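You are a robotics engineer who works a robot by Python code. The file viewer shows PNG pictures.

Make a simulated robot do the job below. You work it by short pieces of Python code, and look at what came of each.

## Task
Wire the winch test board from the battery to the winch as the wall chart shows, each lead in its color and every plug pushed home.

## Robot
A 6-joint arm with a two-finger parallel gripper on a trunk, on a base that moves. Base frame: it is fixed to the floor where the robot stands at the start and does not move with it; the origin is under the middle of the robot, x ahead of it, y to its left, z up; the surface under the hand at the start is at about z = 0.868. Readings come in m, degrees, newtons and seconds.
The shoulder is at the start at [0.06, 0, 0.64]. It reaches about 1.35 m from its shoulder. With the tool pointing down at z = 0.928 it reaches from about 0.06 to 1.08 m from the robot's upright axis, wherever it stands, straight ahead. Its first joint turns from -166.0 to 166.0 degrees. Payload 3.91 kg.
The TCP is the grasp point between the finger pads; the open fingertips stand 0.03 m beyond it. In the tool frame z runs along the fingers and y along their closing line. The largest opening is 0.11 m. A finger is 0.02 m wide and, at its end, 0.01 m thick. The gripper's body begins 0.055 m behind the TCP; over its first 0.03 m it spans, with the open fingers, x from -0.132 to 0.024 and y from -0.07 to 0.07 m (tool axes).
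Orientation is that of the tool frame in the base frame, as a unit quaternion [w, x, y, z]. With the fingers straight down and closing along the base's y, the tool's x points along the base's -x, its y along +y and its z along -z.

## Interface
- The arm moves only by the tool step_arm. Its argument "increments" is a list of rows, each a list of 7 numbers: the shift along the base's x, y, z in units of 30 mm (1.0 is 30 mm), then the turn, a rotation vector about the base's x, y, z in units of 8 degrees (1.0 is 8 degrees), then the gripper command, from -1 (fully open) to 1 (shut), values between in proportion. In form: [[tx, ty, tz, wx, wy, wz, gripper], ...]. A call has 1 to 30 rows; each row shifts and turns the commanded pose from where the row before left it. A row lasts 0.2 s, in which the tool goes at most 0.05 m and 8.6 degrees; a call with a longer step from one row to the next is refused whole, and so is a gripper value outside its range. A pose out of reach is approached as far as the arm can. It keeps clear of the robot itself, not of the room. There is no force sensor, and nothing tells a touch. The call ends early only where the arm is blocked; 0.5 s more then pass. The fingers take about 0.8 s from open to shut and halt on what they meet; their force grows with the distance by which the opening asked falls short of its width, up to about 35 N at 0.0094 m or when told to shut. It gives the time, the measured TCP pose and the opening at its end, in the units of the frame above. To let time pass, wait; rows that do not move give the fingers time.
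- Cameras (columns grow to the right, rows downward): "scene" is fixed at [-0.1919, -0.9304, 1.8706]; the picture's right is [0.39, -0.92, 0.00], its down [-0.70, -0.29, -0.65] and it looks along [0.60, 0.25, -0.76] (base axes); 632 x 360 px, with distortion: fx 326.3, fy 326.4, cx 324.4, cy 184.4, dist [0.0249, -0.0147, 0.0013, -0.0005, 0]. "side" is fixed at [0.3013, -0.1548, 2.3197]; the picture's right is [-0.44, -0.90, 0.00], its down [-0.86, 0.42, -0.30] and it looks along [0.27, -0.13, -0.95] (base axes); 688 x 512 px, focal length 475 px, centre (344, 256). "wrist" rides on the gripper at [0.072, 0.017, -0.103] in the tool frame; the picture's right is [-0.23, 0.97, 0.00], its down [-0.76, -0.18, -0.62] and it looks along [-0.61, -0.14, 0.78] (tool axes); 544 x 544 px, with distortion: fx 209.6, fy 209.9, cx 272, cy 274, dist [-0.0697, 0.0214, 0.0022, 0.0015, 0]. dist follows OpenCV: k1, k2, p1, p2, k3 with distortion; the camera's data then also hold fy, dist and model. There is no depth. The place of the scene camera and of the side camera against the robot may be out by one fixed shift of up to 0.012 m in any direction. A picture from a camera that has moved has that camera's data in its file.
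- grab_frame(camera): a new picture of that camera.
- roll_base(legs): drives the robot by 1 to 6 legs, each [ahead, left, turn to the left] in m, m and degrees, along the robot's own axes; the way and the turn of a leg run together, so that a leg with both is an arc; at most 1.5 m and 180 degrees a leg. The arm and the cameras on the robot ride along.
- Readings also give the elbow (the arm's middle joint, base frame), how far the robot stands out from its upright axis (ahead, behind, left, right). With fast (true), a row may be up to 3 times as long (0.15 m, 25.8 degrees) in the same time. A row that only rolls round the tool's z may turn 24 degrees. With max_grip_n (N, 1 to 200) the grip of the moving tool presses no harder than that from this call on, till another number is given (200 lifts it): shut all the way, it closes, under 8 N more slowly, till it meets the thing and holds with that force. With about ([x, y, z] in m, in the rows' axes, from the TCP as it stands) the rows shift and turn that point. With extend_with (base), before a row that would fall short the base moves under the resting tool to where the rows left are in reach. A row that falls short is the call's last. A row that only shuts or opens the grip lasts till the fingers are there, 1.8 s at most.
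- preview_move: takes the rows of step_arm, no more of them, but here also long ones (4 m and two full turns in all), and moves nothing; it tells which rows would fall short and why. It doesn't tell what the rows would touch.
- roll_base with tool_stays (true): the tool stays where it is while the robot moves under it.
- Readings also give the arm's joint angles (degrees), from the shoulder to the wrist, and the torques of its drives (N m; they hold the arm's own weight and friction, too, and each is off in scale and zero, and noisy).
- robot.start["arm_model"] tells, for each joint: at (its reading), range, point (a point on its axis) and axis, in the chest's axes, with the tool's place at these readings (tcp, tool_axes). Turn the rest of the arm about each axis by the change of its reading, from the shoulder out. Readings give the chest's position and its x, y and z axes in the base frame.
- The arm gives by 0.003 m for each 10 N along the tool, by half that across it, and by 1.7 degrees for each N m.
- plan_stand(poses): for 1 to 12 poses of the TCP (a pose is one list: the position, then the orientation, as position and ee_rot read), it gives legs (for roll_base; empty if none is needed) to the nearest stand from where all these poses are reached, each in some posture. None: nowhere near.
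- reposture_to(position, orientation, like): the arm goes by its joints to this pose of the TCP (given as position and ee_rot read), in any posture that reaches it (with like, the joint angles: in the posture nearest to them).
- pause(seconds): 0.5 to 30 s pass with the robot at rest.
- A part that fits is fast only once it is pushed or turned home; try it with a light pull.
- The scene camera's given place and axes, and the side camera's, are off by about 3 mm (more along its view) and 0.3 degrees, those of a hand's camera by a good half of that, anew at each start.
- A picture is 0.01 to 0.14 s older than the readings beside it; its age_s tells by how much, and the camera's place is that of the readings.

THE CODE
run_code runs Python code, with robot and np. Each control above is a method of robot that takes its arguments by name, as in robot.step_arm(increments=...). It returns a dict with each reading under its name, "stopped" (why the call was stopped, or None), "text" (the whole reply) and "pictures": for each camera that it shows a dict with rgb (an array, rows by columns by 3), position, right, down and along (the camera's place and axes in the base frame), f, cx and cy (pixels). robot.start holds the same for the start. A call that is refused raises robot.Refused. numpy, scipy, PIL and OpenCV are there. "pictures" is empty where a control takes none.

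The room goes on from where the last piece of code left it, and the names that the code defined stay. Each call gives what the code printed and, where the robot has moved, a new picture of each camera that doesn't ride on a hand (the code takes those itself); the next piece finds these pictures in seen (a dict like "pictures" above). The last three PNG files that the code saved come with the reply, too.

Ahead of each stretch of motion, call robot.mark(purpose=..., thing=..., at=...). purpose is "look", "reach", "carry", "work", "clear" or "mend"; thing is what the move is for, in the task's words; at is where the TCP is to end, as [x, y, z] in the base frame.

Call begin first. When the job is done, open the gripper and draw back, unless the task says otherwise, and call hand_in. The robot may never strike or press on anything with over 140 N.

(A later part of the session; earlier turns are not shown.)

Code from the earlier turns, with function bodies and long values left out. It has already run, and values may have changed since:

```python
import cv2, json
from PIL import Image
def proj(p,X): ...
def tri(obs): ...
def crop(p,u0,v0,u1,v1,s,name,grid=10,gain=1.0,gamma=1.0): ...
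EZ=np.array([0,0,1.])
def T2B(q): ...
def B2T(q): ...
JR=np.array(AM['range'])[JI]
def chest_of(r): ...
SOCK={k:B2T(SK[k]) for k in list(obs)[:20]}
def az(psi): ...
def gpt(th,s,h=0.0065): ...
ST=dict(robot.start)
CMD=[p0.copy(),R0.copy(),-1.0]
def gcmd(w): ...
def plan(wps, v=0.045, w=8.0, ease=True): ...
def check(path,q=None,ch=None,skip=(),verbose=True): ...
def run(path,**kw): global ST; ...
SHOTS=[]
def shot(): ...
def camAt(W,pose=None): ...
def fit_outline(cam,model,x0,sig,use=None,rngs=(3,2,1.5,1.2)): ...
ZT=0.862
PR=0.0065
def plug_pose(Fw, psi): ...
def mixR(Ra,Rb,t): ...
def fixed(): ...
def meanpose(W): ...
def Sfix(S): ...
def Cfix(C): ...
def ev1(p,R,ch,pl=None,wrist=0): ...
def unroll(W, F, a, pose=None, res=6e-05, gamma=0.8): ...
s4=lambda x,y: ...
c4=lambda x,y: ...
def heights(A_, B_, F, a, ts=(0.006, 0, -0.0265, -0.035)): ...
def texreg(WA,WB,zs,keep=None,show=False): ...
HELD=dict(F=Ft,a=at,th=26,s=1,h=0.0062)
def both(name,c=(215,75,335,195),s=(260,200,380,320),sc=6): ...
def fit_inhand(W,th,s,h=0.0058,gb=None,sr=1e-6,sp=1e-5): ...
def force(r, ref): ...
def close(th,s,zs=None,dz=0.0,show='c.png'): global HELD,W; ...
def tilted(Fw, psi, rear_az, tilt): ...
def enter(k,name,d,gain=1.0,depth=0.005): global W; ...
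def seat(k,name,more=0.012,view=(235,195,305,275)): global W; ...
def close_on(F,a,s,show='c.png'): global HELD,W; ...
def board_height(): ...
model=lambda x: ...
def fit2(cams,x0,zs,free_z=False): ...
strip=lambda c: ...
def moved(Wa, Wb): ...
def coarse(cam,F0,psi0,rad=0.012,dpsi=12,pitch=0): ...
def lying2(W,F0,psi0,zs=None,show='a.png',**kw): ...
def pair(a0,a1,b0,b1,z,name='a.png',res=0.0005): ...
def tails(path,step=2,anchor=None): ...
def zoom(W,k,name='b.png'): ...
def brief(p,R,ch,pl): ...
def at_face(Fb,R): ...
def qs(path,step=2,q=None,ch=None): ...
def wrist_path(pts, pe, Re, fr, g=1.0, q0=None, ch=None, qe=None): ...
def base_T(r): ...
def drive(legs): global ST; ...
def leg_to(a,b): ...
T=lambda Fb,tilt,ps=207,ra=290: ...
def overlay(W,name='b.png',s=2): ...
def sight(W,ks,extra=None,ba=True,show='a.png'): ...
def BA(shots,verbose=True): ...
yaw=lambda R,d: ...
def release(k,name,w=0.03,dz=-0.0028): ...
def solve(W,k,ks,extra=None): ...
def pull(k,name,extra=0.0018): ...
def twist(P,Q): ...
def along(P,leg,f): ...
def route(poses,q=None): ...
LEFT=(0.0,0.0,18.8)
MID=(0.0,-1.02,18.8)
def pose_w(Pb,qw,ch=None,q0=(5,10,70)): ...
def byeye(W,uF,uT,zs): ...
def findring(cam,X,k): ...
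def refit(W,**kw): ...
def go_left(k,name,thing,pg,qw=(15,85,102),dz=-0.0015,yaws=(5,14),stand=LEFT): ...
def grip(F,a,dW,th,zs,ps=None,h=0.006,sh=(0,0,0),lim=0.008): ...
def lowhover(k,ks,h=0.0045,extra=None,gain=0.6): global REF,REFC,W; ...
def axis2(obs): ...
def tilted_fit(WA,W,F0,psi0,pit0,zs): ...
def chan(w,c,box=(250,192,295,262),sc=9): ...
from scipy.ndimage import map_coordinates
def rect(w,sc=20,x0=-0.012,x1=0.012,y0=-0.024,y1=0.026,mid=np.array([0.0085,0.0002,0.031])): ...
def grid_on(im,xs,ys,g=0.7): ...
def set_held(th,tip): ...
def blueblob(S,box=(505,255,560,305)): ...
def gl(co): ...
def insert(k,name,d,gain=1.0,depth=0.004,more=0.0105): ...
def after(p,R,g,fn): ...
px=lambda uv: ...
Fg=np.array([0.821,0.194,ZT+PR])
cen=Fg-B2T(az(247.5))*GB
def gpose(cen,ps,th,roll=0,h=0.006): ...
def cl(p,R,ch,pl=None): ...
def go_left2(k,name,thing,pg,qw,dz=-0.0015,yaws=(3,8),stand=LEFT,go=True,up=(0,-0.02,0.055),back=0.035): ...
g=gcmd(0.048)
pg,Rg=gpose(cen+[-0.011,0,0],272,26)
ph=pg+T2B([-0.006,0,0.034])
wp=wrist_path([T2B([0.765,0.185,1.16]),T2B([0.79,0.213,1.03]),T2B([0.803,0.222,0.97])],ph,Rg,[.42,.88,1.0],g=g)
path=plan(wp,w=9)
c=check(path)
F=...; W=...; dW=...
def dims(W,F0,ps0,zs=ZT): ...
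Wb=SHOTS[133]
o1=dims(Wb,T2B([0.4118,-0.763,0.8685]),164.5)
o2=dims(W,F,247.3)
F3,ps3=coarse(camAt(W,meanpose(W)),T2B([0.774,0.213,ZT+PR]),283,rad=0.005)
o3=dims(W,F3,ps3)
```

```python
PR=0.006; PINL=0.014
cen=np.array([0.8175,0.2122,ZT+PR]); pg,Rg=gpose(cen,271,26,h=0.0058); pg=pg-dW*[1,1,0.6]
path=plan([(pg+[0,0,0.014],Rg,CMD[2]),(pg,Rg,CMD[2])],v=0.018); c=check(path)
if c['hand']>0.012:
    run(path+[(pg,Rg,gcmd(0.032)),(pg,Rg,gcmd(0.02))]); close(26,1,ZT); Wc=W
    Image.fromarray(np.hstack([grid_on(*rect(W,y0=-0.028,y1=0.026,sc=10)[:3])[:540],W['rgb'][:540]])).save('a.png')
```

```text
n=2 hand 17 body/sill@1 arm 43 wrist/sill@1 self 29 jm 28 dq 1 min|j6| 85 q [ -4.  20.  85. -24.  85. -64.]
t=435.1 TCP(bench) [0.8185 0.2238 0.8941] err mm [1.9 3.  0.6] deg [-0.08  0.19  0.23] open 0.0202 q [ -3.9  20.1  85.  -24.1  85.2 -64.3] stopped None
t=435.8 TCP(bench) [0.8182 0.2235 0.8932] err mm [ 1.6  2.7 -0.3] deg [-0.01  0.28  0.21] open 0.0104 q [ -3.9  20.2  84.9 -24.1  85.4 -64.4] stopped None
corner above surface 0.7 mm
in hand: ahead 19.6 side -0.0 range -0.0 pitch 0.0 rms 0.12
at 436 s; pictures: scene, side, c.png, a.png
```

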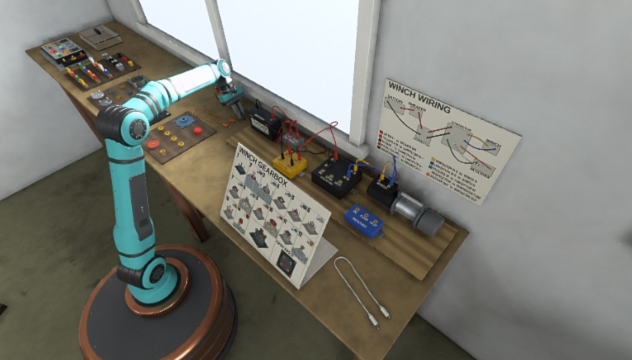

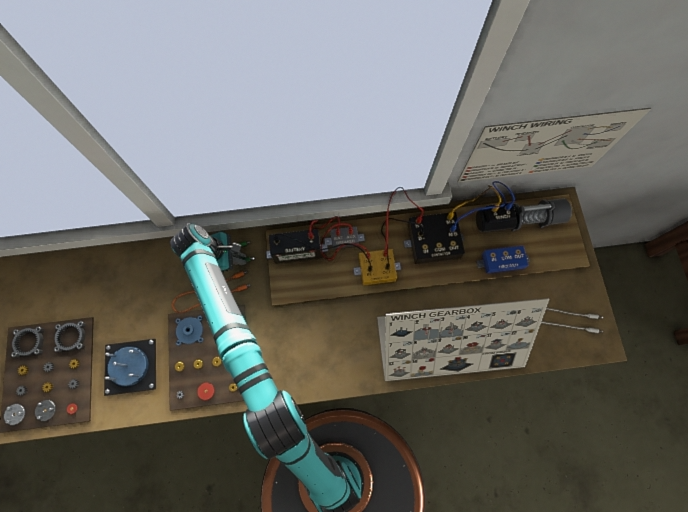

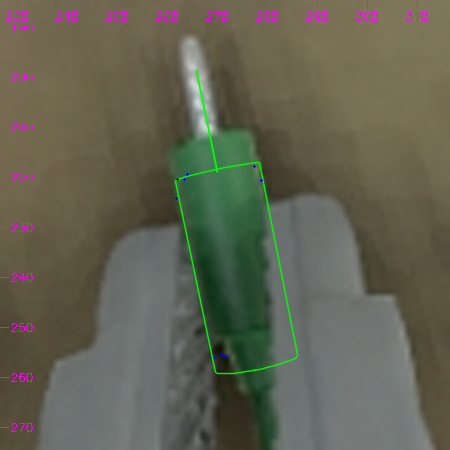

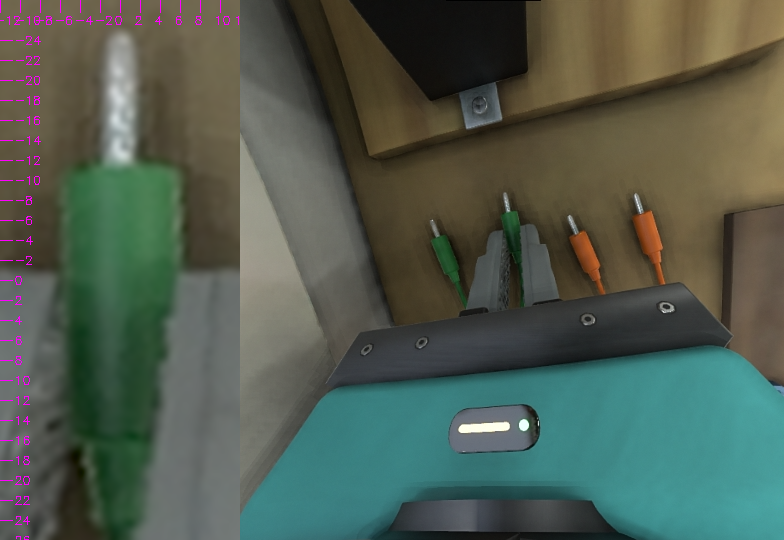

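```python
HELD['F']=gpt(26,1,HELD['h'])+0.024*HELD['a']; refit(W)
robot.mark(purpose='mend',thing='green lead, first plug',at=[float(v) for v in CMD[0]+az(271)*0.005])
pn=CMD[0]+az(271)*0.005+[0,0,-0.0004]; R_=CMD[1]
run([(CMD[0],R_,gcmd(0.017)),(pn+[0,0,0.0008],R_,gcmd(0.017)),(pn,R_,gcmd(0.017))]); close(26,1,ZT); Wc=W
Image.fromarray(np.hstack([grid_on(*rect(W,y0=-0.028,y1=0.026,sc=10)[:3])[:540],W['rgb'][:540]])).save('a.png')
```

```text
in hand: ahead 24.0 side -0.1 range -0.0 pitch -0.0 rms 0.29
t=437.2 TCP(bench) [0.8184 0.2177 0.8947] err mm [1.7 1.9 1.6] deg [-0.21  0.39  0.08] open 0.017 q [ -3.5  19.9  85.4 -24.2  85.1 -64.7] stopped None
t=437.8 TCP(bench) [0.8186 0.2175 0.8942] err mm [1.9 1.7 1.1] deg [-0.2   0.41  0.17] open 0.0108 q [ -3.5  19.9  85.4 -24.2  85.1 -64.8] stopped None
corner above surface 0.1 mm
in hand: ahead 18.0 side 0.2 range -0.0 pitch -0.0 rms 0.30
at 438 s; pictures: scene, side, c.png, a.png
```

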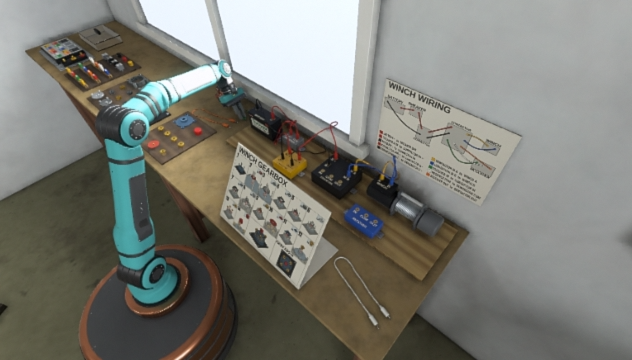

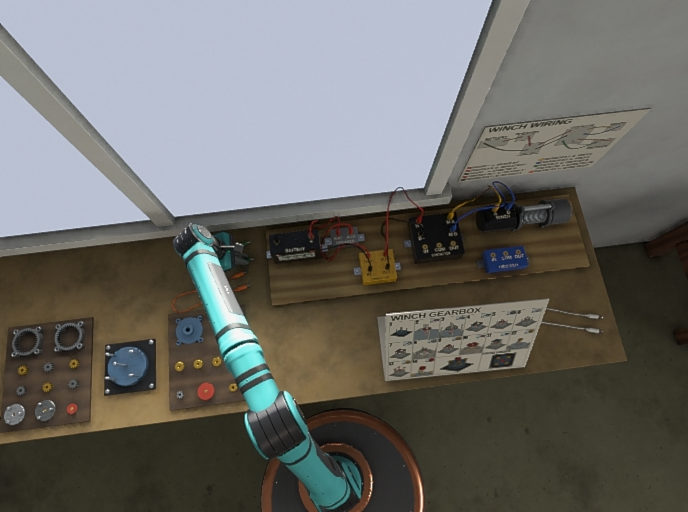

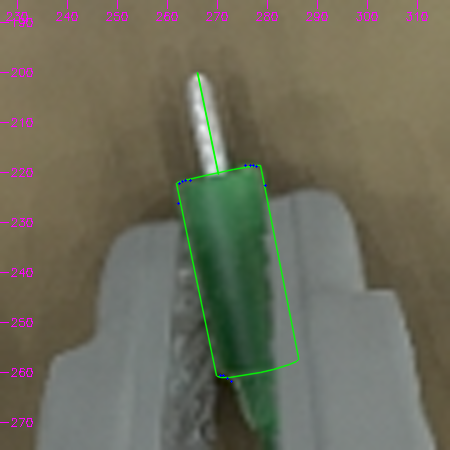

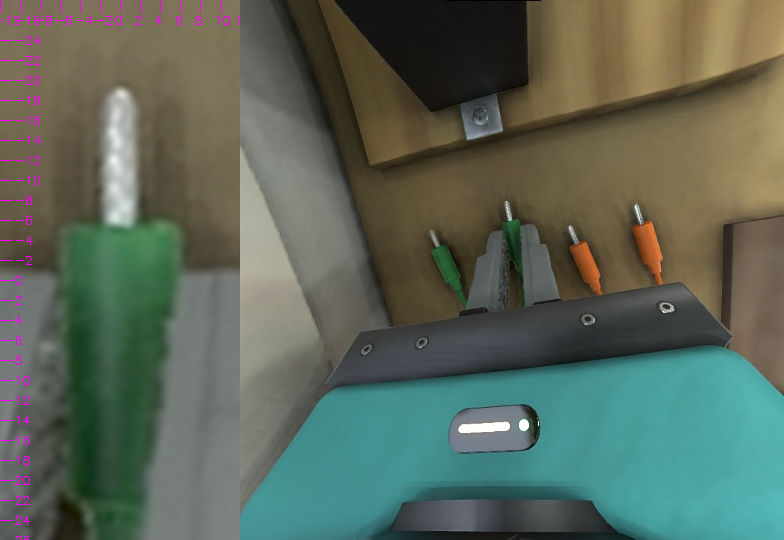

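```python
bs=base_T(ST); p0,R0=CMD[0].copy(),CMD[1].copy()
p2,R2=tilted(T2B([0.68+bs[0],0.15+bs[1],1.48]),136,219,35)
pa=p0+T2B([-0.006,0,0.04]); pb=p0+T2B([-0.025,0.01,0.125])
wp=after(pb,R0,1.,lambda:wrist_path([T2B([0.77,0.245,1.10]),T2B([0.755,0.25,1.20]),T2B([0.745,0.235,1.30]),T2B([0.725,0.20,1.42])],p2,R2,[[.15,.1,.08],[.35,.3,.27],[.55,.5,.5],[.8,.8,.78]]))
wps=[(pa,R0,1.),(pb,R0,1.)]+wp
path=plan(wps,v=0.04); c=check(path); qs(path,2); tails(path,2)
legs,m=route([MID,(0.565,-1.285,90.)],c['q'])
```

```text
n=27 hand 20 body/sill@0 arm 52 wrist/sill@0 self 16 jm 19 dq 7 min|j6| 76 q [-11.  -0.  58. -59.  76.  86.]
0 True [0.814 0.216 0.915] [ -4.  19.  84. -24.  87. -65.] self 29 hand 20 body/sill arm 52 wrist/sill
2 True [0.798 0.222 0.993] [ -4.  17.  79. -24.  94. -67.] self 24 hand 44 housing/sill arm 86 wrist/wall
4 True [0.778 0.238 1.068] [ -7.  14.  75. -27.  95. -61.] self 21 hand 85 housing/sill arm 120 upper/table
6 True [0.765 0.247 1.13 ] [ -9.  12.  73. -30.  93. -48.] self 18 hand 91 housing/mull arm 132 upper/table
8 True [0.758 0.25  1.175] [-10.  10.  71. -34.  91. -35.] self 16 hand 94 housing/wall arm 140 upper/table
10 True [0.753 0.249 1.217] [-11.   9.  69. -37.  89. -21.] self 16 hand 94 housing/wall arm 146 upper/table
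12 True [0.75  0.244 1.256] [-11.   7.  67. -39.  88.  -7.] self 17 hand 101 housing/wall arm 150 upper/table
14 True [0.746 0.236 1.293] [-12.   7.  65. -42.  86.   7.] self 20 hand 118 housing/wall arm 153 upper/table
16 True [0.741 0.228 1.332] [-12.   6.  63. -44.  84.  20.] self 25 hand 135 housing/wall arm 157 upper/table
18 True [0.736 0.217 1.37 ] [-12.   5.  61. -47.  82.  33.] self 31 hand 152 housing/wall arm 160 upper/table
20 True [0.728 0.205 1.408] [-12.   4.  60. -50.  80.  47.] self 37 hand 178 housing/wall arm 163 upper/table
22 True [0.716 0.189 1.443] [-12.   3.  58. -53.  78.  61.] self 39 hand 215 housing/wall arm 167 upper/table
24 True [0.695 0.17  1.477] [-11.   1.  58. -56.  76.  75.] self 36 hand 249 fing/wall arm 175 upper/table
26 True [0.677 0.153 1.5  ] [-11.  -0.  58. -59.  76.  86.] self 33 hand 267 fing/wall arm 181 upper/table
[0.814 0.189 0.889] tail az 91 el -0 | hand az 91 el 64 
[0.798 0.195 0.967] tail az 91 el -0 | hand az 91 el 64 
[0.78  0.211 1.043] tail az 87 el 0 | hand az 105 el 63 
[0.769 0.221 1.105] tail az 79 el 4 | hand az 120 el 60 
[0.764 0.224 1.149] tail az 71 el 11 | hand az 130 el 56 
[0.76  0.225 1.19 ] tail az 64 el 20 | hand az 136 el 51 
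[0.758 0.222 1.227] tail az 57 el 31 | hand az 141 el 48 
[0.756 0.216 1.264] tail az 51 el 43 | hand az 144 el 43 
[0.754 0.21  1.302] tail az 46 el 56 | hand az 147 el 39 
[0.752 0.203 1.341] tail az 40 el 70 | hand az 149 el 34 
[0.748 0.192 1.379] tail az 26 el 84 | hand az 150 el 29 
[0.74  0.179 1.417] tail az 231 el 81 | hand az 151 el 25 
[0.723 0.161 1.454] tail az 222 el 66 | hand az 151 el 20 
[0.707 0.145 1.48 ] tail az 219 el 55 | hand az 150 el 17 
[0.707 0.145 1.48 ] tail az 219 el 55 | hand az 150 el 17 
drive: hand 252 fing/frame arm 184 upper/table legs 76 tcp a [0.62 0.67] end [ 0.618 -0.621  1.502]
at 438 s; pictures: none, as the robot has not moved
```

```python
wp=after(pb,R0,1.,lambda:wrist_path([T2B([0.765,0.245,1.10]),T2B([0.748,0.245,1.20]),T2B([0.74,0.225,1.31]),T2B([0.725,0.195,1.43])],p2,R2,[[0,.1,.13],[-.08,.25,.4],[-.05,.5,.68],[.4,.8,.9]]))
wps=[(pa,R0,1.),(pb,R0,1.)]+wp
path=plan(wps,v=0.04); c=check(path); tails(path,2)
```

```text
n=27 hand 20 body/sill@0 arm 52 wrist/sill@0 self 13 jm 19 dq 8 min|j6| 76 q [-11.  -0.  58. -59.  76.  86.]
[0.814 0.189 0.889] tail az 91 el -0 | hand az 91 el 64 
[0.798 0.195 0.967] tail az 91 el -0 | hand az 91 el 64 
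[0.778 0.211 1.033] tail az 84 el 3 | hand az 101 el 66 
[0.764 0.221 1.081] tail az 74 el 9 | hand az 115 el 67 
[0.756 0.224 1.115] tail az 63 el 17 | hand az 126 el 68 
[0.751 0.228 1.144] tail az 51 el 27 | hand az 137 el 67 
[0.748 0.231 1.175] tail az 39 el 36 | hand az 147 el 65 
[0.747 0.231 1.208] tail az 25 el 46 | hand az 155 el 63 
[0.748 0.227 1.242] tail az 6 el 55 | hand az 161 el 59 
[0.749 0.221 1.282] tail az 341 el 62 | hand az 163 el 54 
[0.751 0.213 1.33 ] tail az 307 el 67 | hand az 163 el 46 
[0.75  0.199 1.383] tail az 270 el 65 | hand az 161 el 38 
[0.735 0.174 1.438] tail az 238 el 60 | hand az 155 el 26 
[0.707 0.145 1.48 ] tail az 219 el 55 | hand az 150 el 17 
[0.707 0.145 1.48 ] tail az 219 el 55 | hand az 150 el 17
at 438 s; pictures: none, as the robot has not moved
```

```python
robot.mark(purpose='carry',thing='green lead to contactor IN',at=[float(v) for v in plug_pose(T2B(SOCK['kIN']),230)[0]])
run(path); W=shot(); refit(W)
S,C=both('a.png',c=(170,0,330,180),s=(130,170,310,350),sc=4); Image.fromarray(W['rgb']).save('b.png')
```

```text
t=444.5 TCP(bench) [0.6793 0.1555 1.5012] err mm [2.5 2.3 1.1] deg [-0.59 -0.11  0.17] open 0.0108 q [-11.2  -0.1  58.  -58.8  75.3  85.6] stopped None
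in hand: ahead 17.6 side 0.0 range 0.0 pitch 0.0 rms 0.31
at 445 s; pictures: scene, side, a.png, b.png
```

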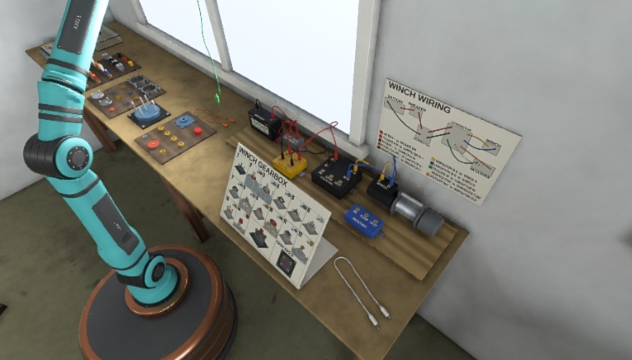

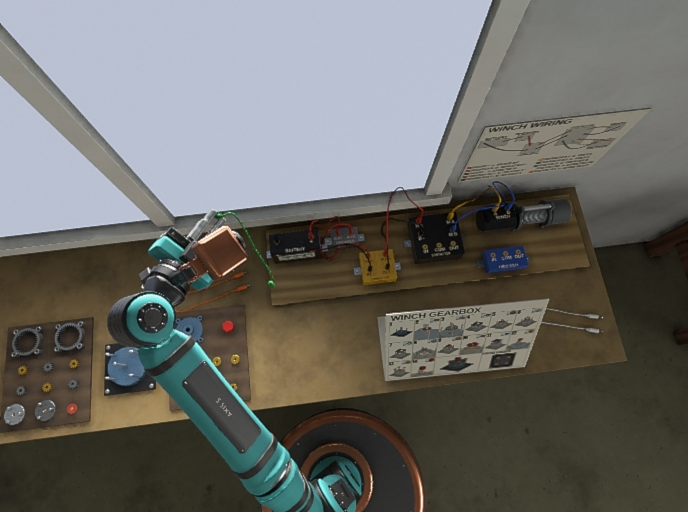

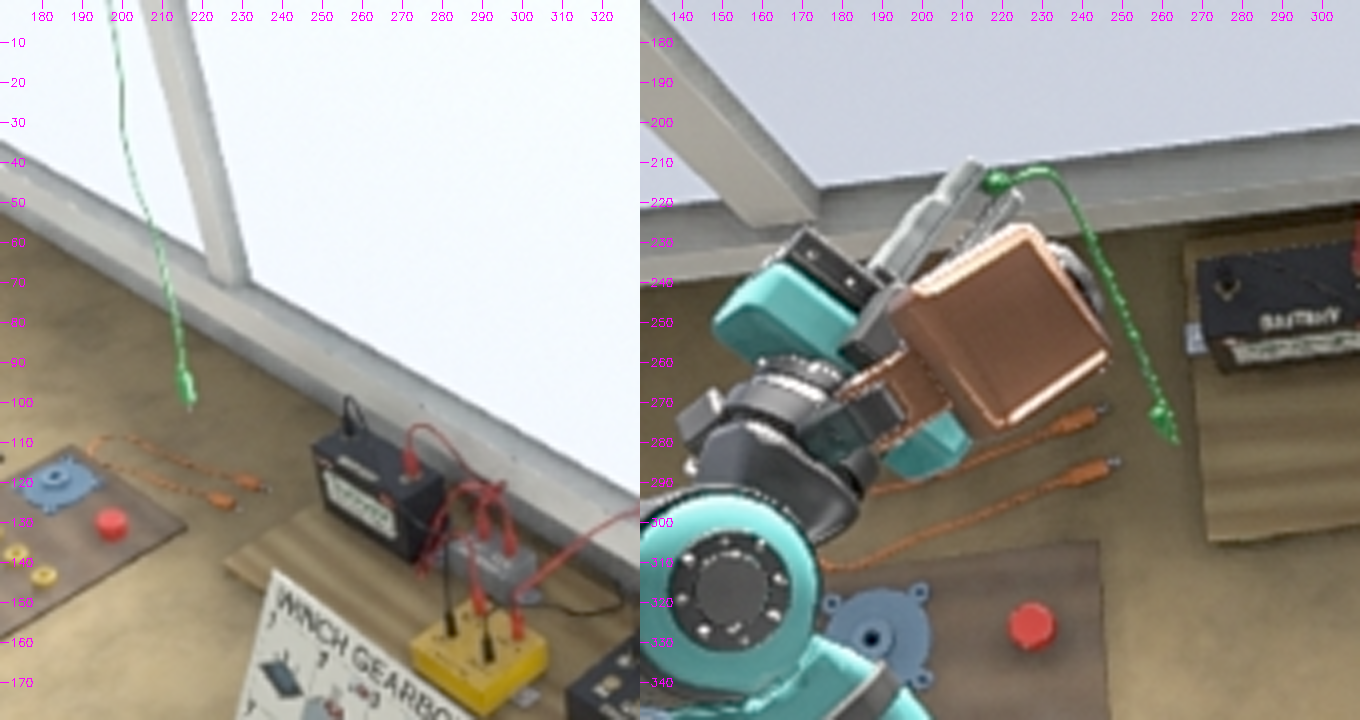

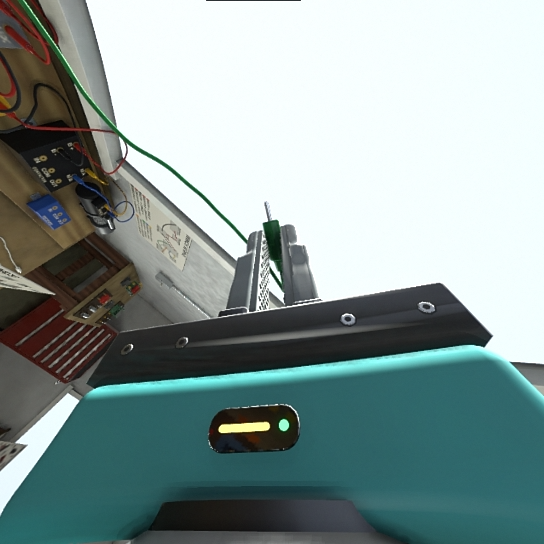

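```python
Xt,e=tri([(Cfix(C),np.array([216.8,101.5])),(Sfix(S),np.array([263.,279]))]); print(B2T(Xt),e)
if Xt[2]>1.02:
    legs,m=route([MID,(0.565,-1.285,90.)]); r=drive(legs); W=shot(); refit(W)
    print(tails([(CMD[0],CMD[1],1.)]))
    S,C=both('a.png',c=(280,60,460,280),s=(480,160,688,380),sc=4)
```

```text
[0.6805 0.1266 1.0725] [array([ 1.8, -0.9]), array([-0.6,  2.9])]
drive: hand 250 fing/frame arm 183 upper/table legs 76 tcp a [0.62 0.67] end [ 0.619 -0.619  1.503]
t=456.5 TCP(bench) [ 0.6298 -0.6265  1.5011] err mm [-1.2  3.8  1.3] deg [-0.02 -0.4   0.36] open 0.0108 q [-11.2  -0.1  58.  -58.8  75.3  85.6] stopped None
base (bench) [ 0.564 -1.296 89.1  ]
in hand: ahead 17.7 side 0.1 range 0.0 pitch 0.0 rms 0.26
[ 0.649 -0.605  1.48 ] tail az 289 el 55 | hand az 220 el 17 
[ 0.649 -0.605  1.48 ] tail az 289 el 55 | hand az 220 el 17 
None
at 457 s; pictures: scene, side, a.png
```

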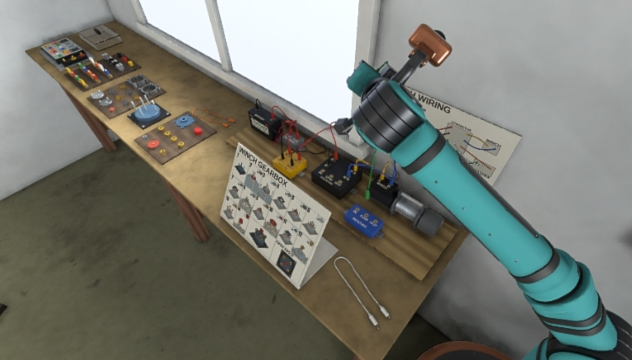

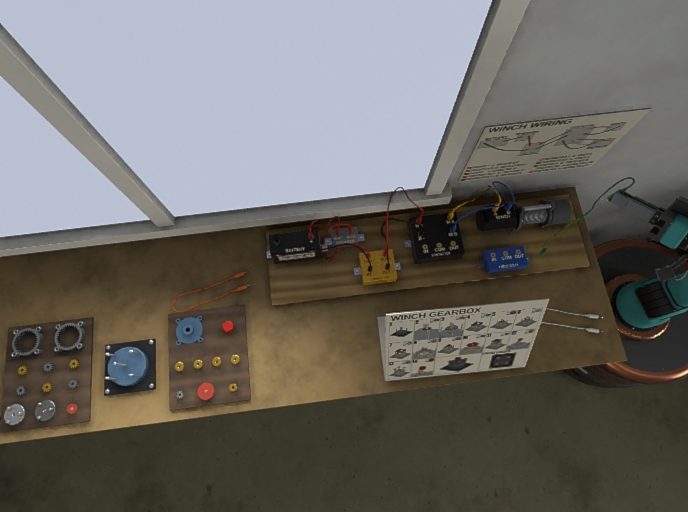

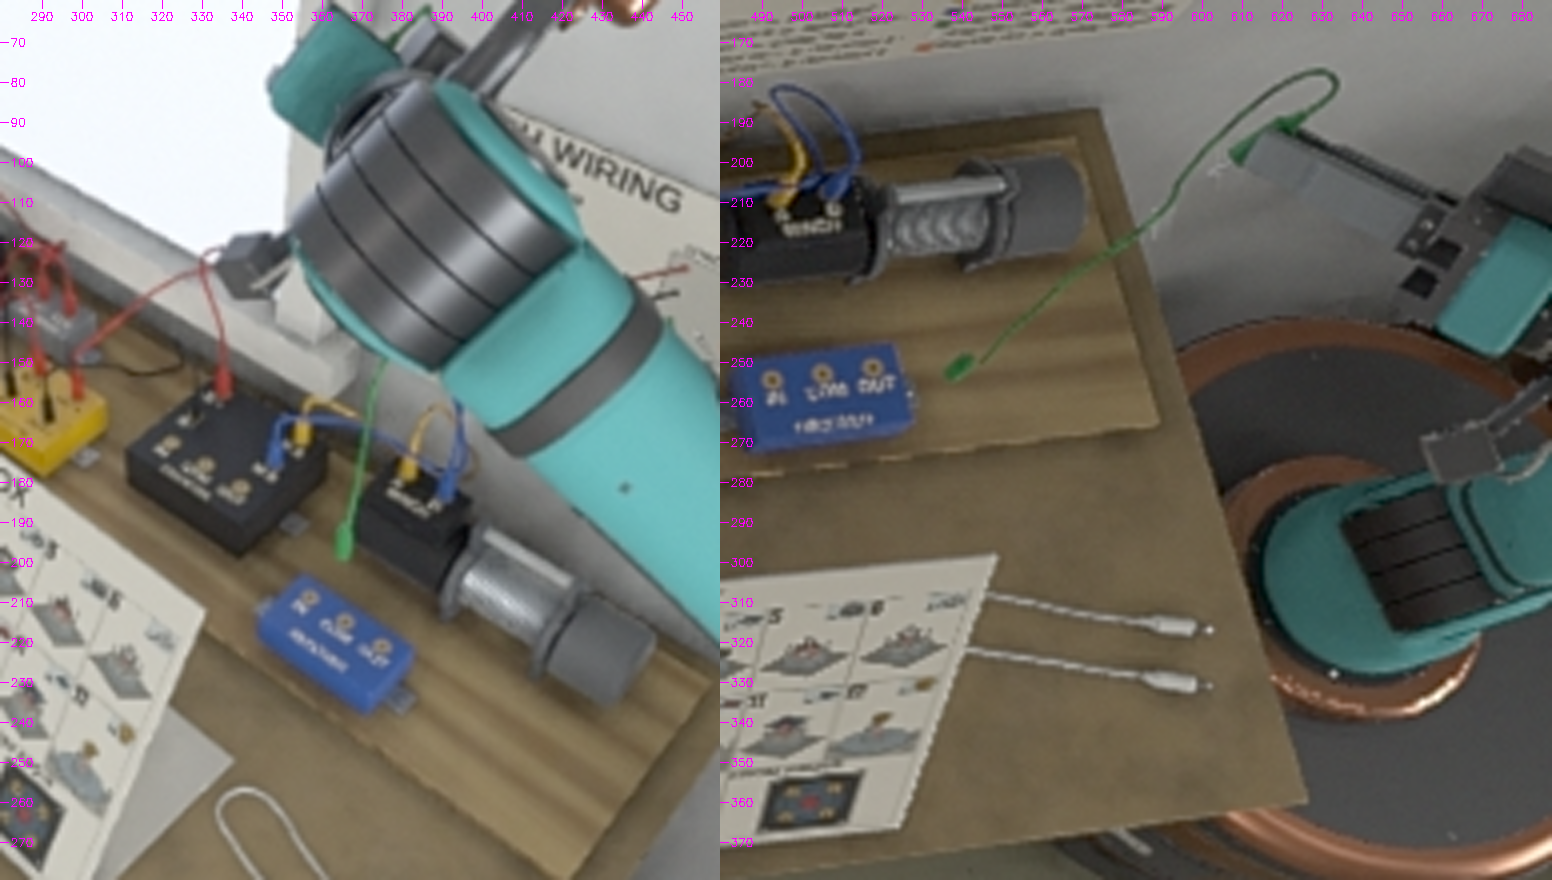

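```python
def blob(P_,box,f):
    im=P_['rgb'][box[1]:box[3],box[0]:box[2]].astype(float); m=cv2.GaussianBlur(f(im),(0,0),1.6); i=np.unravel_index(np.argmax(m),m.shape)
    y,x=np.mgrid[:m.shape[0],:m.shape[1]]; w_=np.clip(m-0.6*m.max(),0,None)*(np.hypot(y-i[0],x-i[1])<6)
    return np.array([(x*w_).sum()/w_.sum()+box[0],(y*w_).sum()/w_.sum()+box[1]])
gf=lambda im:im[...,1]-0.5*im[...,0]-0.5*im[...,2]-np.clip(im[...,2]-im[...,0]-20,0,None)
out=[]
for i in range(8):
    S,C=fixed(); Xt,e=tri([(Cfix(C),blob(C,(345,180,385,212),gf)),(Sfix(S),blob(S,(520,230,565,275),gf))]); out.append(B2T(Xt)); print(np.round(out[-1],3),e)
print(np.mean(out,0),np.mean(out,0)-B2T(CMD[0]+CMD[1]@HELD['F']))
```

```text
[ 0.669 -0.628  1.111] [array([-1.3,  0.8]), array([ 0.6, -1.6])]
[ 0.691 -0.613  1.113] [array([-0.,  0.]), array([ 0., -0.])]
[ 0.693 -0.607  1.098] [array([ 0.9, -0.6]), array([-0.4,  1.2])]
[ 0.673 -0.62   1.092] [array([ 0.4, -0.2]), array([-0.2,  0.5])]
[ 0.666 -0.629  1.107] [array([-0.9,  0.5]), array([ 0.4, -1.1])]
[ 0.684 -0.617  1.115] [array([-0.5,  0.3]), array([ 0.3, -0.7])]
[ 0.694 -0.607  1.103] [array([ 0.6, -0.3]), array([-0.3,  0.7])]
[ 0.679 -0.616  1.092] [array([ 0.6, -0.4]), array([-0.3,  0.8])]
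[ 0.6811 -0.6172  1.104 ] [ 0.0323 -0.0123 -0.3757]
at 462 s; pictures: none, as the robot has not moved
```

```python
k='kIN'; ch=chest_of(ST)
for ps in (225,230,235,240):
    for h in (0.0,0.041):
        p_,R_=plug_pose(T2B(SOCK[k]+[0,0,h]),ps); print(ps,h,ev1(p_,R_,ch))
ph,Rh=plug_pose(T2B(SOCK[k]+[0,0,0.041]),233)
wps=[T([0.585,-0.615,1.35],35,206,289),T([0.572,-0.617,1.268],35,206,289),T([0.66,-0.598,1.235],34,213,293),T([0.75,-0.55,1.15],31,224,300),T([0.78,-0.465,1.075],23,234,305),T([0.775,-0.38,1.015],8,234,305),(ph,Rh,1.)]
path=plan(wps,v=0.03); c=check(path); qs(path,2)
```

```text
225 0.0 hand=26 fing/contactor | q=[  3  16  96 -75  37  91] arm=31 wrist/rib12 self=48
225 0.041 hand=59 body/plug MB | q=[  3  15  92 -70  39  85] arm=32 fore/card self=48
230 0.0 hand=26 fing/contactor | q=[  4  15  97 -75  32  89] arm=41 wrist/rib12 self=50
230 0.041 hand=51 body/plug MB | q=[  4  14  94 -69  33  82] arm=45 fore/card self=50
235 0.0 hand=26 fing/contactor | q=[  6  14  98 -75  26  87] arm=55 wrist/rib12 self=51
235 0.041 hand=44 body/plug MB | q=[  6  13  95 -68  27  78] arm=59 fore/card self=52
240 0.0 hand=22 body/plug MB | q=[  7  13  99 -75  20  84] arm=59 wrist/contactor self=52
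240 0.041 hand=36 body/plug MB | q=[  7  12  96 -65  22  73] arm=73 fore/card self=53
n=26 hand 47 body/plug MB@25 arm 53 fore/card@25 self 26 jm 40 dq 6 min|j6| 16 q [  5.  13.  95. -68.  30.  80.]
0 True [ 0.621 -0.632  1.487] [-12.  -1.  61. -60.  75.  88.] self 32 hand 266 housing/wall arm 241 upper/table
2 True [ 0.591 -0.637  1.436] [-16.  -4.  70. -63.  75.  96.] self 30 hand 285 cam/card arm 252 upper/table
4 True [ 0.57 -0.64  1.38] [-18.  -6.  79. -66.  75. 103.] self 28 hand 237 body/card arm 257 upper/table
6 True [ 0.558 -0.642  1.322] [-20.  -8.  87. -68.  73. 109.] self 26 hand 186 fing/card arm 232 wrist/card
8 True [ 0.574 -0.639  1.275] [-18. -10.  94. -69.  68. 112.] self 29 hand 145 fing/card arm 188 wrist/card
10 True [ 0.63  -0.629  1.26 ] [-10. -11.  97. -68.  57. 109.] self 36 hand 113 cam/card arm 166 wrist/card
12 True [ 0.68  -0.614  1.231] [ -3. -12. 100. -67.  46. 106.] self 42 hand 85 cam/card arm 148 wrist/card
14 True [ 0.721 -0.594  1.193] [  3. -11. 104. -67.  35. 105.] self 46 hand 76 cam/card arm 136 wrist/card
16 True [ 0.75  -0.563  1.152] [  7.  -8. 106. -70.  25. 104.] self 49 hand 89 cam/card arm 117 wrist/card
18 True [ 0.767 -0.519  1.115] [ 10.  -4. 105. -73.  19. 102.] self 51 hand 89 body/plug wB arm 104 wrist/card
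20 True [ 0.77  -0.47   1.082] [  9.   2. 102. -72.  18.  96.] self 52 hand 70 body/plug wA arm 88 wrist/card
22 True [ 0.765 -0.418  1.053] [  7.   7.  97. -68.  23.  86.] self 52 hand 78 fing/plug MB arm 69 wrist/card
24 True [ 0.757 -0.383  1.007] [  6.  12.  95. -68.  28.  81.] self 52 hand 51 body/plug MB arm 56 fore/card
25 True [ 0.756 -0.378  0.995] [  5.  13.  95. -68.  30.  80.] self 52 hand 47 body/plug MB arm 53 fore/card
at 462 s; pictures: none, as the robot has not moved
```

```python
ph,Rh=plug_pose(T2B(SOCK[k]+[0,0,0.041]),232)
wps=[T([0.585,-0.615,1.35],35,206,289),T([0.572,-0.617,1.268],35,206,289),T([0.66,-0.598,1.235],34,211,293),T([0.75,-0.55,1.15],31,219,300),T([0.78,-0.465,1.075],23,227,305),T([0.775,-0.38,1.015],8,231,305),(ph,Rh,1.)]
path=plan(wps,v=0.03); c=check(path)
if c['hand']>0.025 and c['arm']>0.03:
    run(path); W=shot(); d=solve(W,k,['kIN','kCOM','kOUT'])
    S,C=both('a.png',c=(290,130,430,330),s=(400,170,600,370),sc=4); Image.fromarray(W['rgb']).save('b.png')
```

```text
n=26 hand 48 body/plug MB@25 arm 50 fore/card@25 self 26 jm 40 dq 5 min|j6| 25 q [  5.  13.  94. -69.  31.  81.]
t=470.6 TCP(bench) [ 0.754  -0.377   0.9951] err mm [-1.3  1.   0.5] deg [ 0.03 -0.05  0.36] open 0.0108 q [  5.   12.9  94.4 -68.6  30.3  80.5] stopped None
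kIN [-1.2 -0.8] r 7.2 e 0.04 f 1.00; kCOM [-2.4 -1. ] r 7.2 e 0.12 f 1.00; kOUT [-4.9 -1.5] r 7.0 e 0.18 f 1.00; 
rms 0.61 mount [ 0.5 -1.4  1.3] [ 0.17 -0.15 -0.05] scale 0.0022
shot 155 d [0.4 1.3 0.2] [ 0.02 -0.01 -0.02] {'kIN': (-0.0, -0.0), 'kCOM': (0.0, 0.0), 'kOUT': (-0.0, -0.0)}
in hand: ahead 17.9 side 0.3 range 0.0 pitch -0.0 rms 0.22
pin tip - socket (mm) [-0.5  2.7 27.9] toward hand -1.8 sideways -2.0 axis [0.1 0.1]
sigma [0.3 0.2 0.1] pose-cmd [-0.4  2.5  0.7]
at 471 s; pictures: scene, side, c.png, a.png, b.png
```

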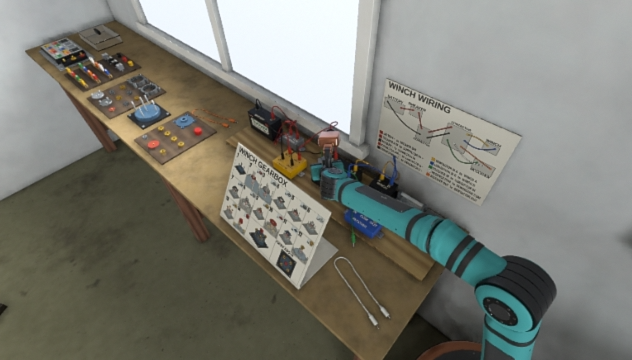

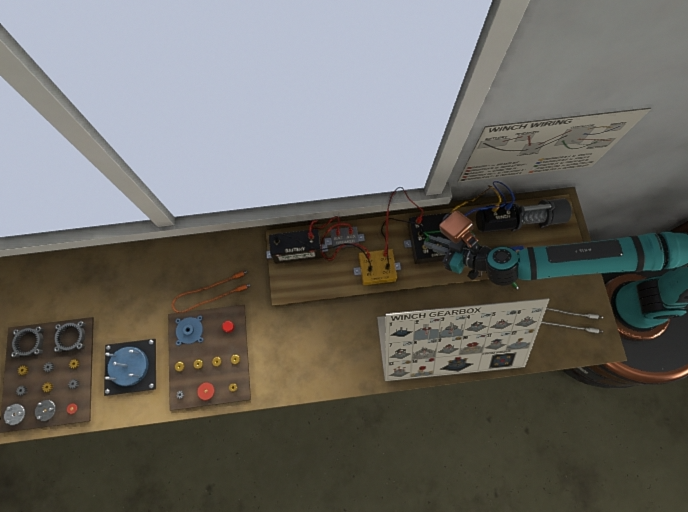

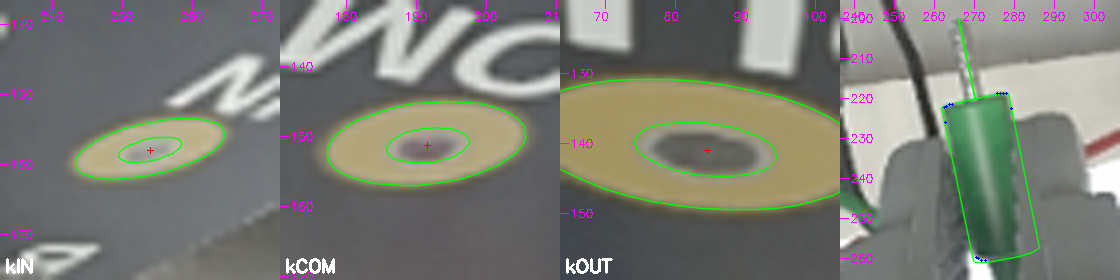

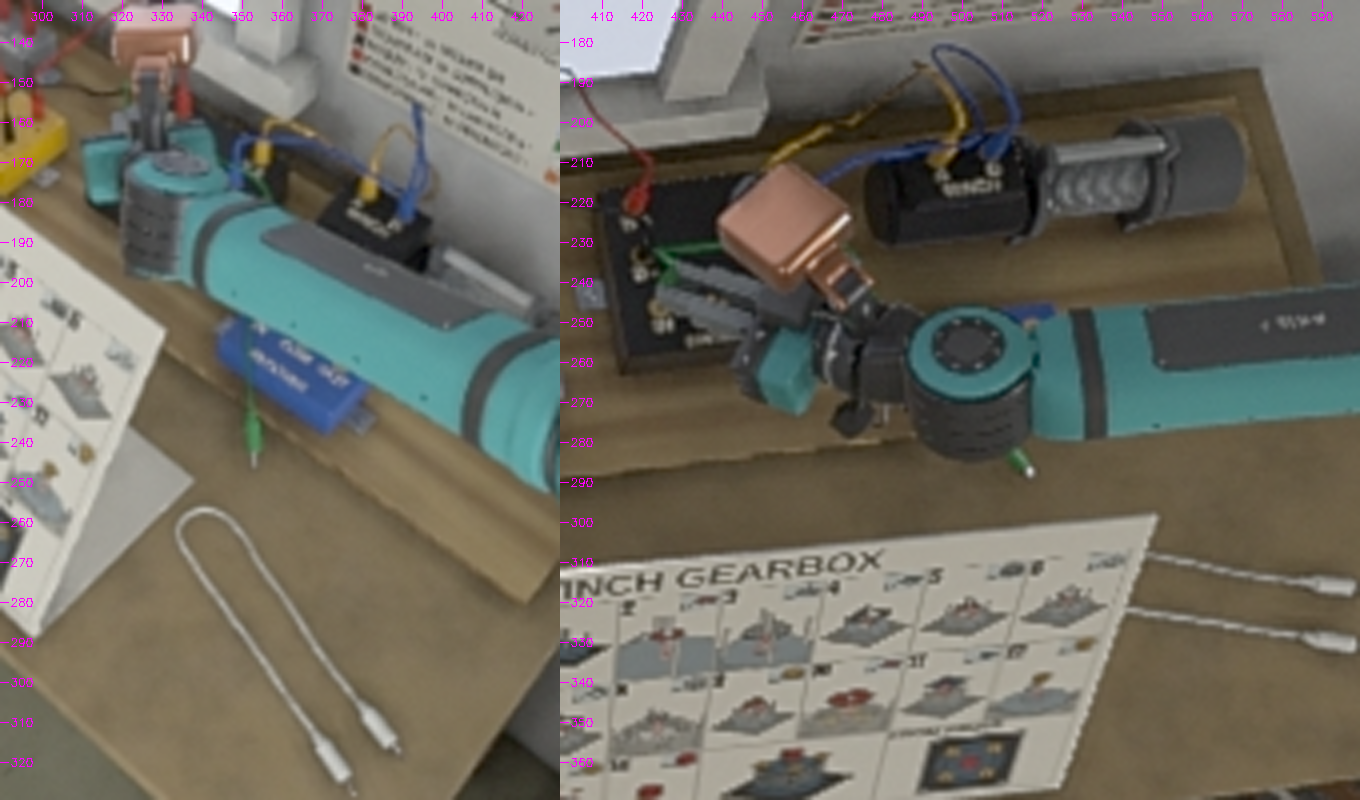

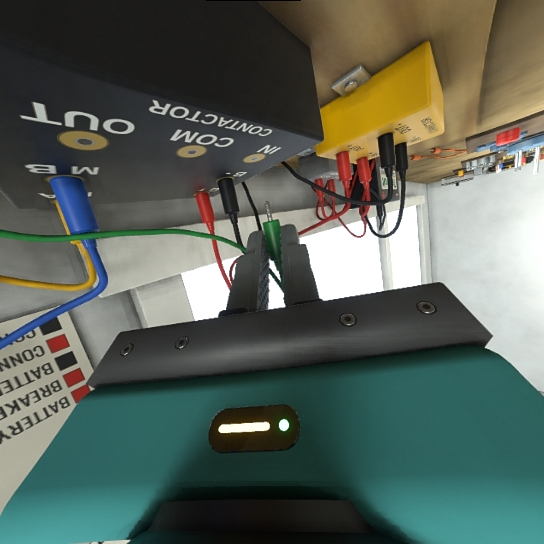

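```python
d=lowhover(k,['kIN','kCOM','kOUT'],gain=0.8); zoom(W,k)
Image.fromarray(np.hstack([grid_on(*rect(w,y0=-0.034,y1=0.024,sc=14)[:3]) for w in (Wc,W)])).save('a.png')
```

```text
n=4 hand 41 body/plug MB@2 arm 52 fore/card@0 self 51 jm 50 dq 2 min|j6| 30 q [  5.  13.  97. -72.  30.  85.]
t=471.6 TCP(bench) [ 0.7553 -0.3766  0.9737] err mm [-0.5  3.5  2.4] deg [ 0.11 -0.16  0.15] open 0.0108 q [  5.   13.3  96.3 -72.4  29.6  85. ] stopped None
kIN [ 0.6 -0.8] r 6.5 e 0.18 f 0.33; kCOM [-2.3 -1.2] r 6.8 e 0.08 f 0.97; kOUT [-3.3 -1.5] r 6.7 e 0.09 f 1.00; 
rms 0.61 mount [ 0.5 -1.4  1.3] [ 0.17 -0.15 -0.05] scale 0.0022
shot 156 d [-0.5  0.9  0.6] [0. 0. 0.] {'kCOM': (0.0, -0.0), 'kOUT': (-0.0, 0.0)}
in hand: ahead 18.2 side -1.2 range -0.0 pitch -0.0 rms 0.18
pin tip - socket (mm) [-0.9  1.2  5.4] toward hand -0.4 sideways -1.4 axis [0.1 0.1]
sigma [0.4 0.2 0.2] pose-cmd [-1.2  3.1  1.7]
at 472 s; pictures: scene, side, c.png, b.png, a.png
```

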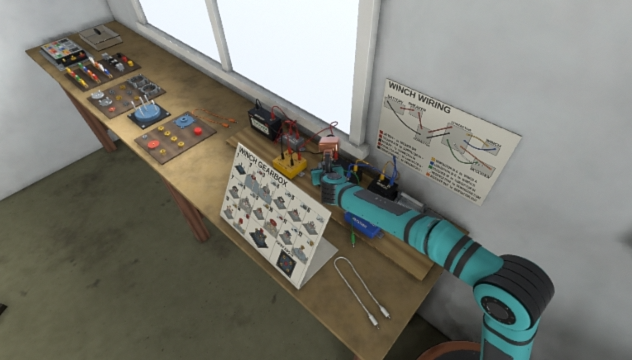

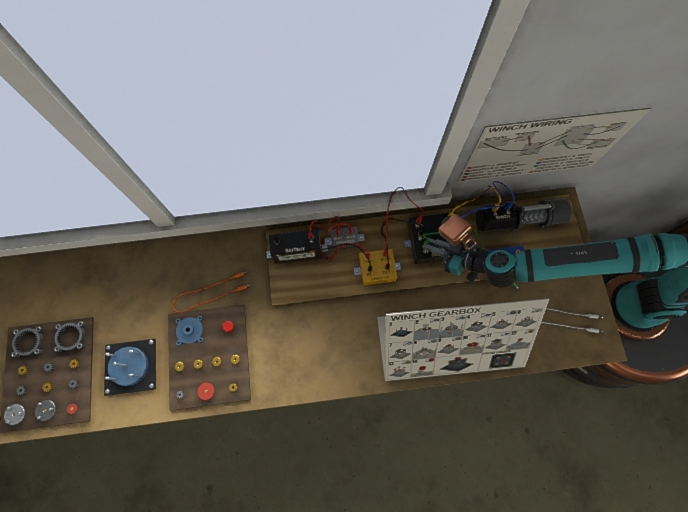

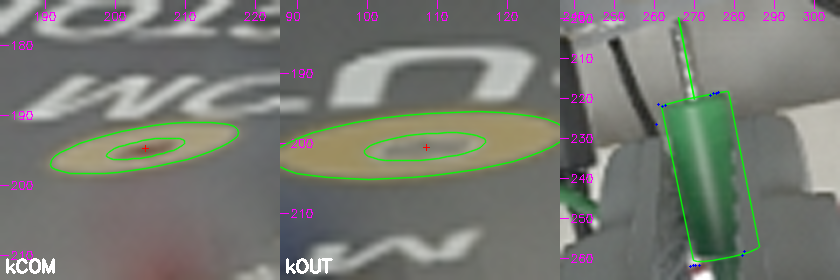

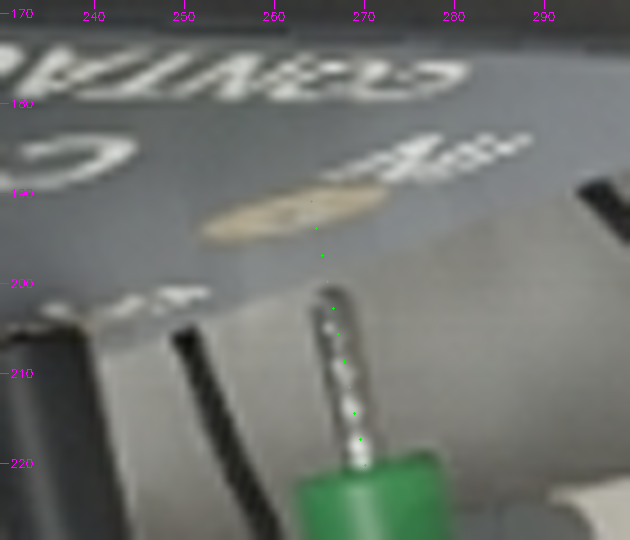

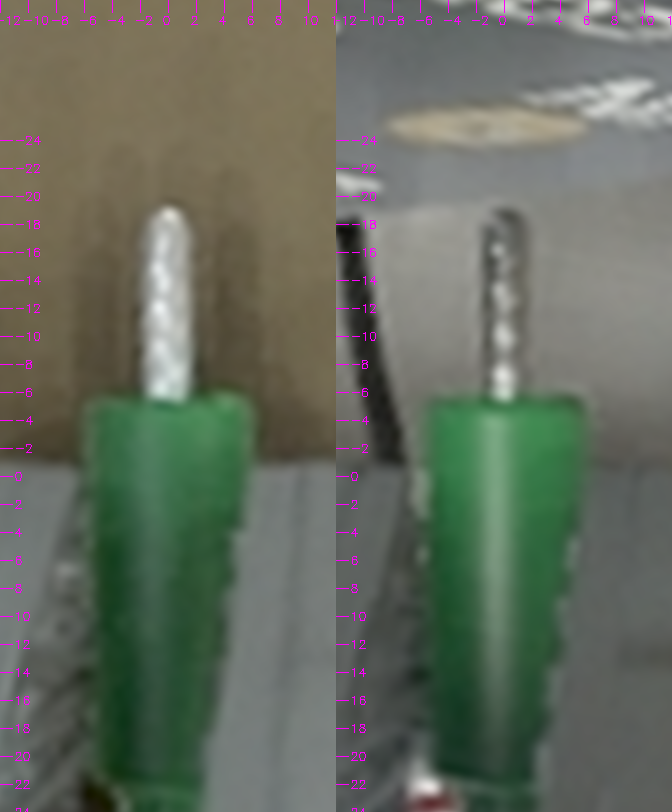

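```python
d[2]=0.0056; enter(k,'green plug in contactor IN',d,gain=1.1,depth=0.0045)
Image.fromarray(np.hstack([grid_on(*rect(w,y0=-0.034,y1=0.024,sc=14)[:3]) for w in SHOTS[-2:]])).save('a.png')
```

```text
t=472.6 TCP(bench) [ 0.7546 -0.3788  0.9633] err mm [-2.1  2.6  2.1] deg [ 0.46 -0.18  0.6 ] open 0.0108 q [  5.1  13.3  97.4 -74.5  29.   87.3] stopped None
force [4.5 2.8]
in hand: ahead 18.0 side 0.3 range 0.0 pitch -0.0 rms 0.19
at 473 s; pictures: scene, side, b.png, a.png
```

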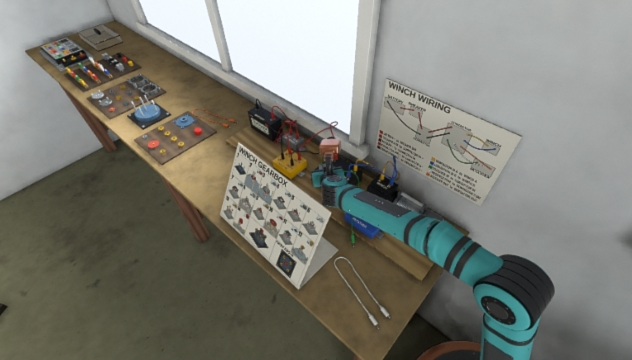

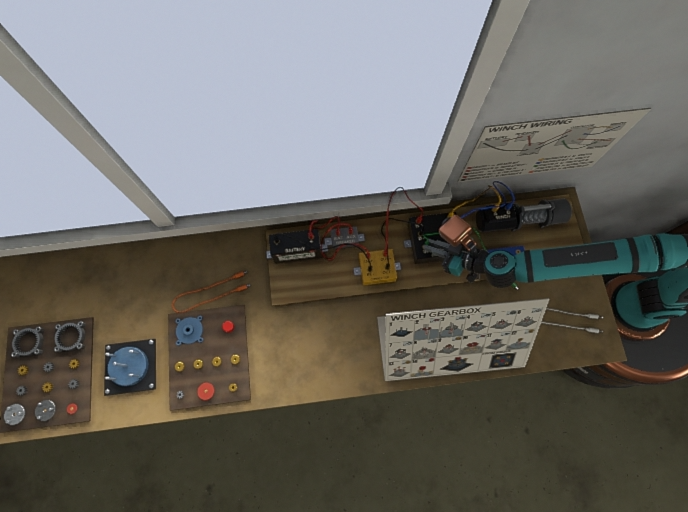

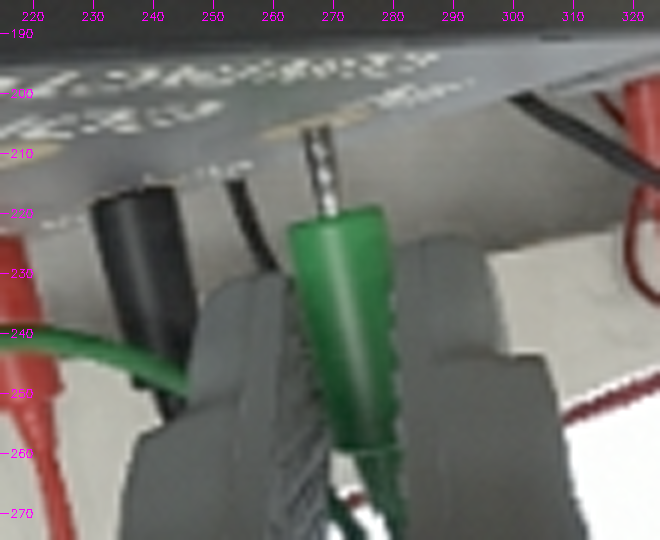

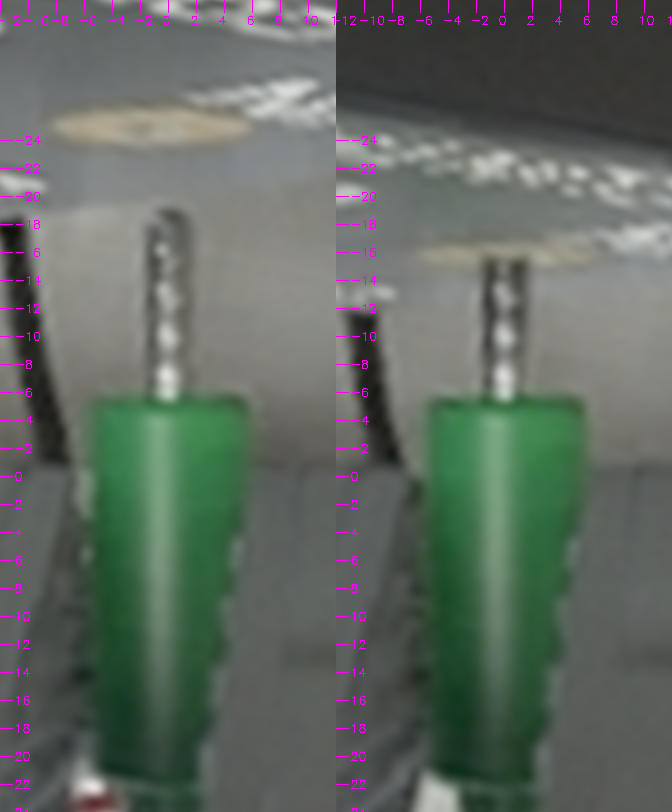

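```python
ok=seat(k,'green plug in contactor IN',more=0.015); print(ok)
Image.fromarray(np.hstack([grid_on(*rect(w,y0=-0.034,y1=0.024,sc=14)[:3]) for w in SHOTS[-2:]])).save('a.png')
```

```text
t=473.6 TCP(bench) [ 0.7545 -0.3791  0.9538] err mm [-2.2  2.4  7.6] deg [ 0.94 -0.66  0.41] open 0.0108 q [  5.1  13.7  98.4 -78.2  28.6  91.2] stopped None
press force [22.5 12.5] hand sank 9.5 mm
in hand: ahead 19.7 side -0.1 range 0.0 pitch 0.0 rms 0.35
t=474.4 TCP(bench) [ 0.7546 -0.3785  0.9543] err mm [-2.1  3.   1.1] deg [ 0.09 -0.3   0.07] open 0.0108 q [  5.   13.7  97.9 -75.6  29.2  88.6] stopped None
pull force [ 3.6 -2.1] hand rose 0.5 mm
t=474.8 TCP(bench) [ 0.7559 -0.3795  0.9538] err mm [-0.8  1.9 -0.9] deg [ 0.03 -0.22  0.09] open 0.0108 q [  5.   13.7  97.9 -75.4  29.2  88.4] stopped None
pull force [ 0.1 -2.7]
True
at 475 s; pictures: scene, side, b.png, a.png
```

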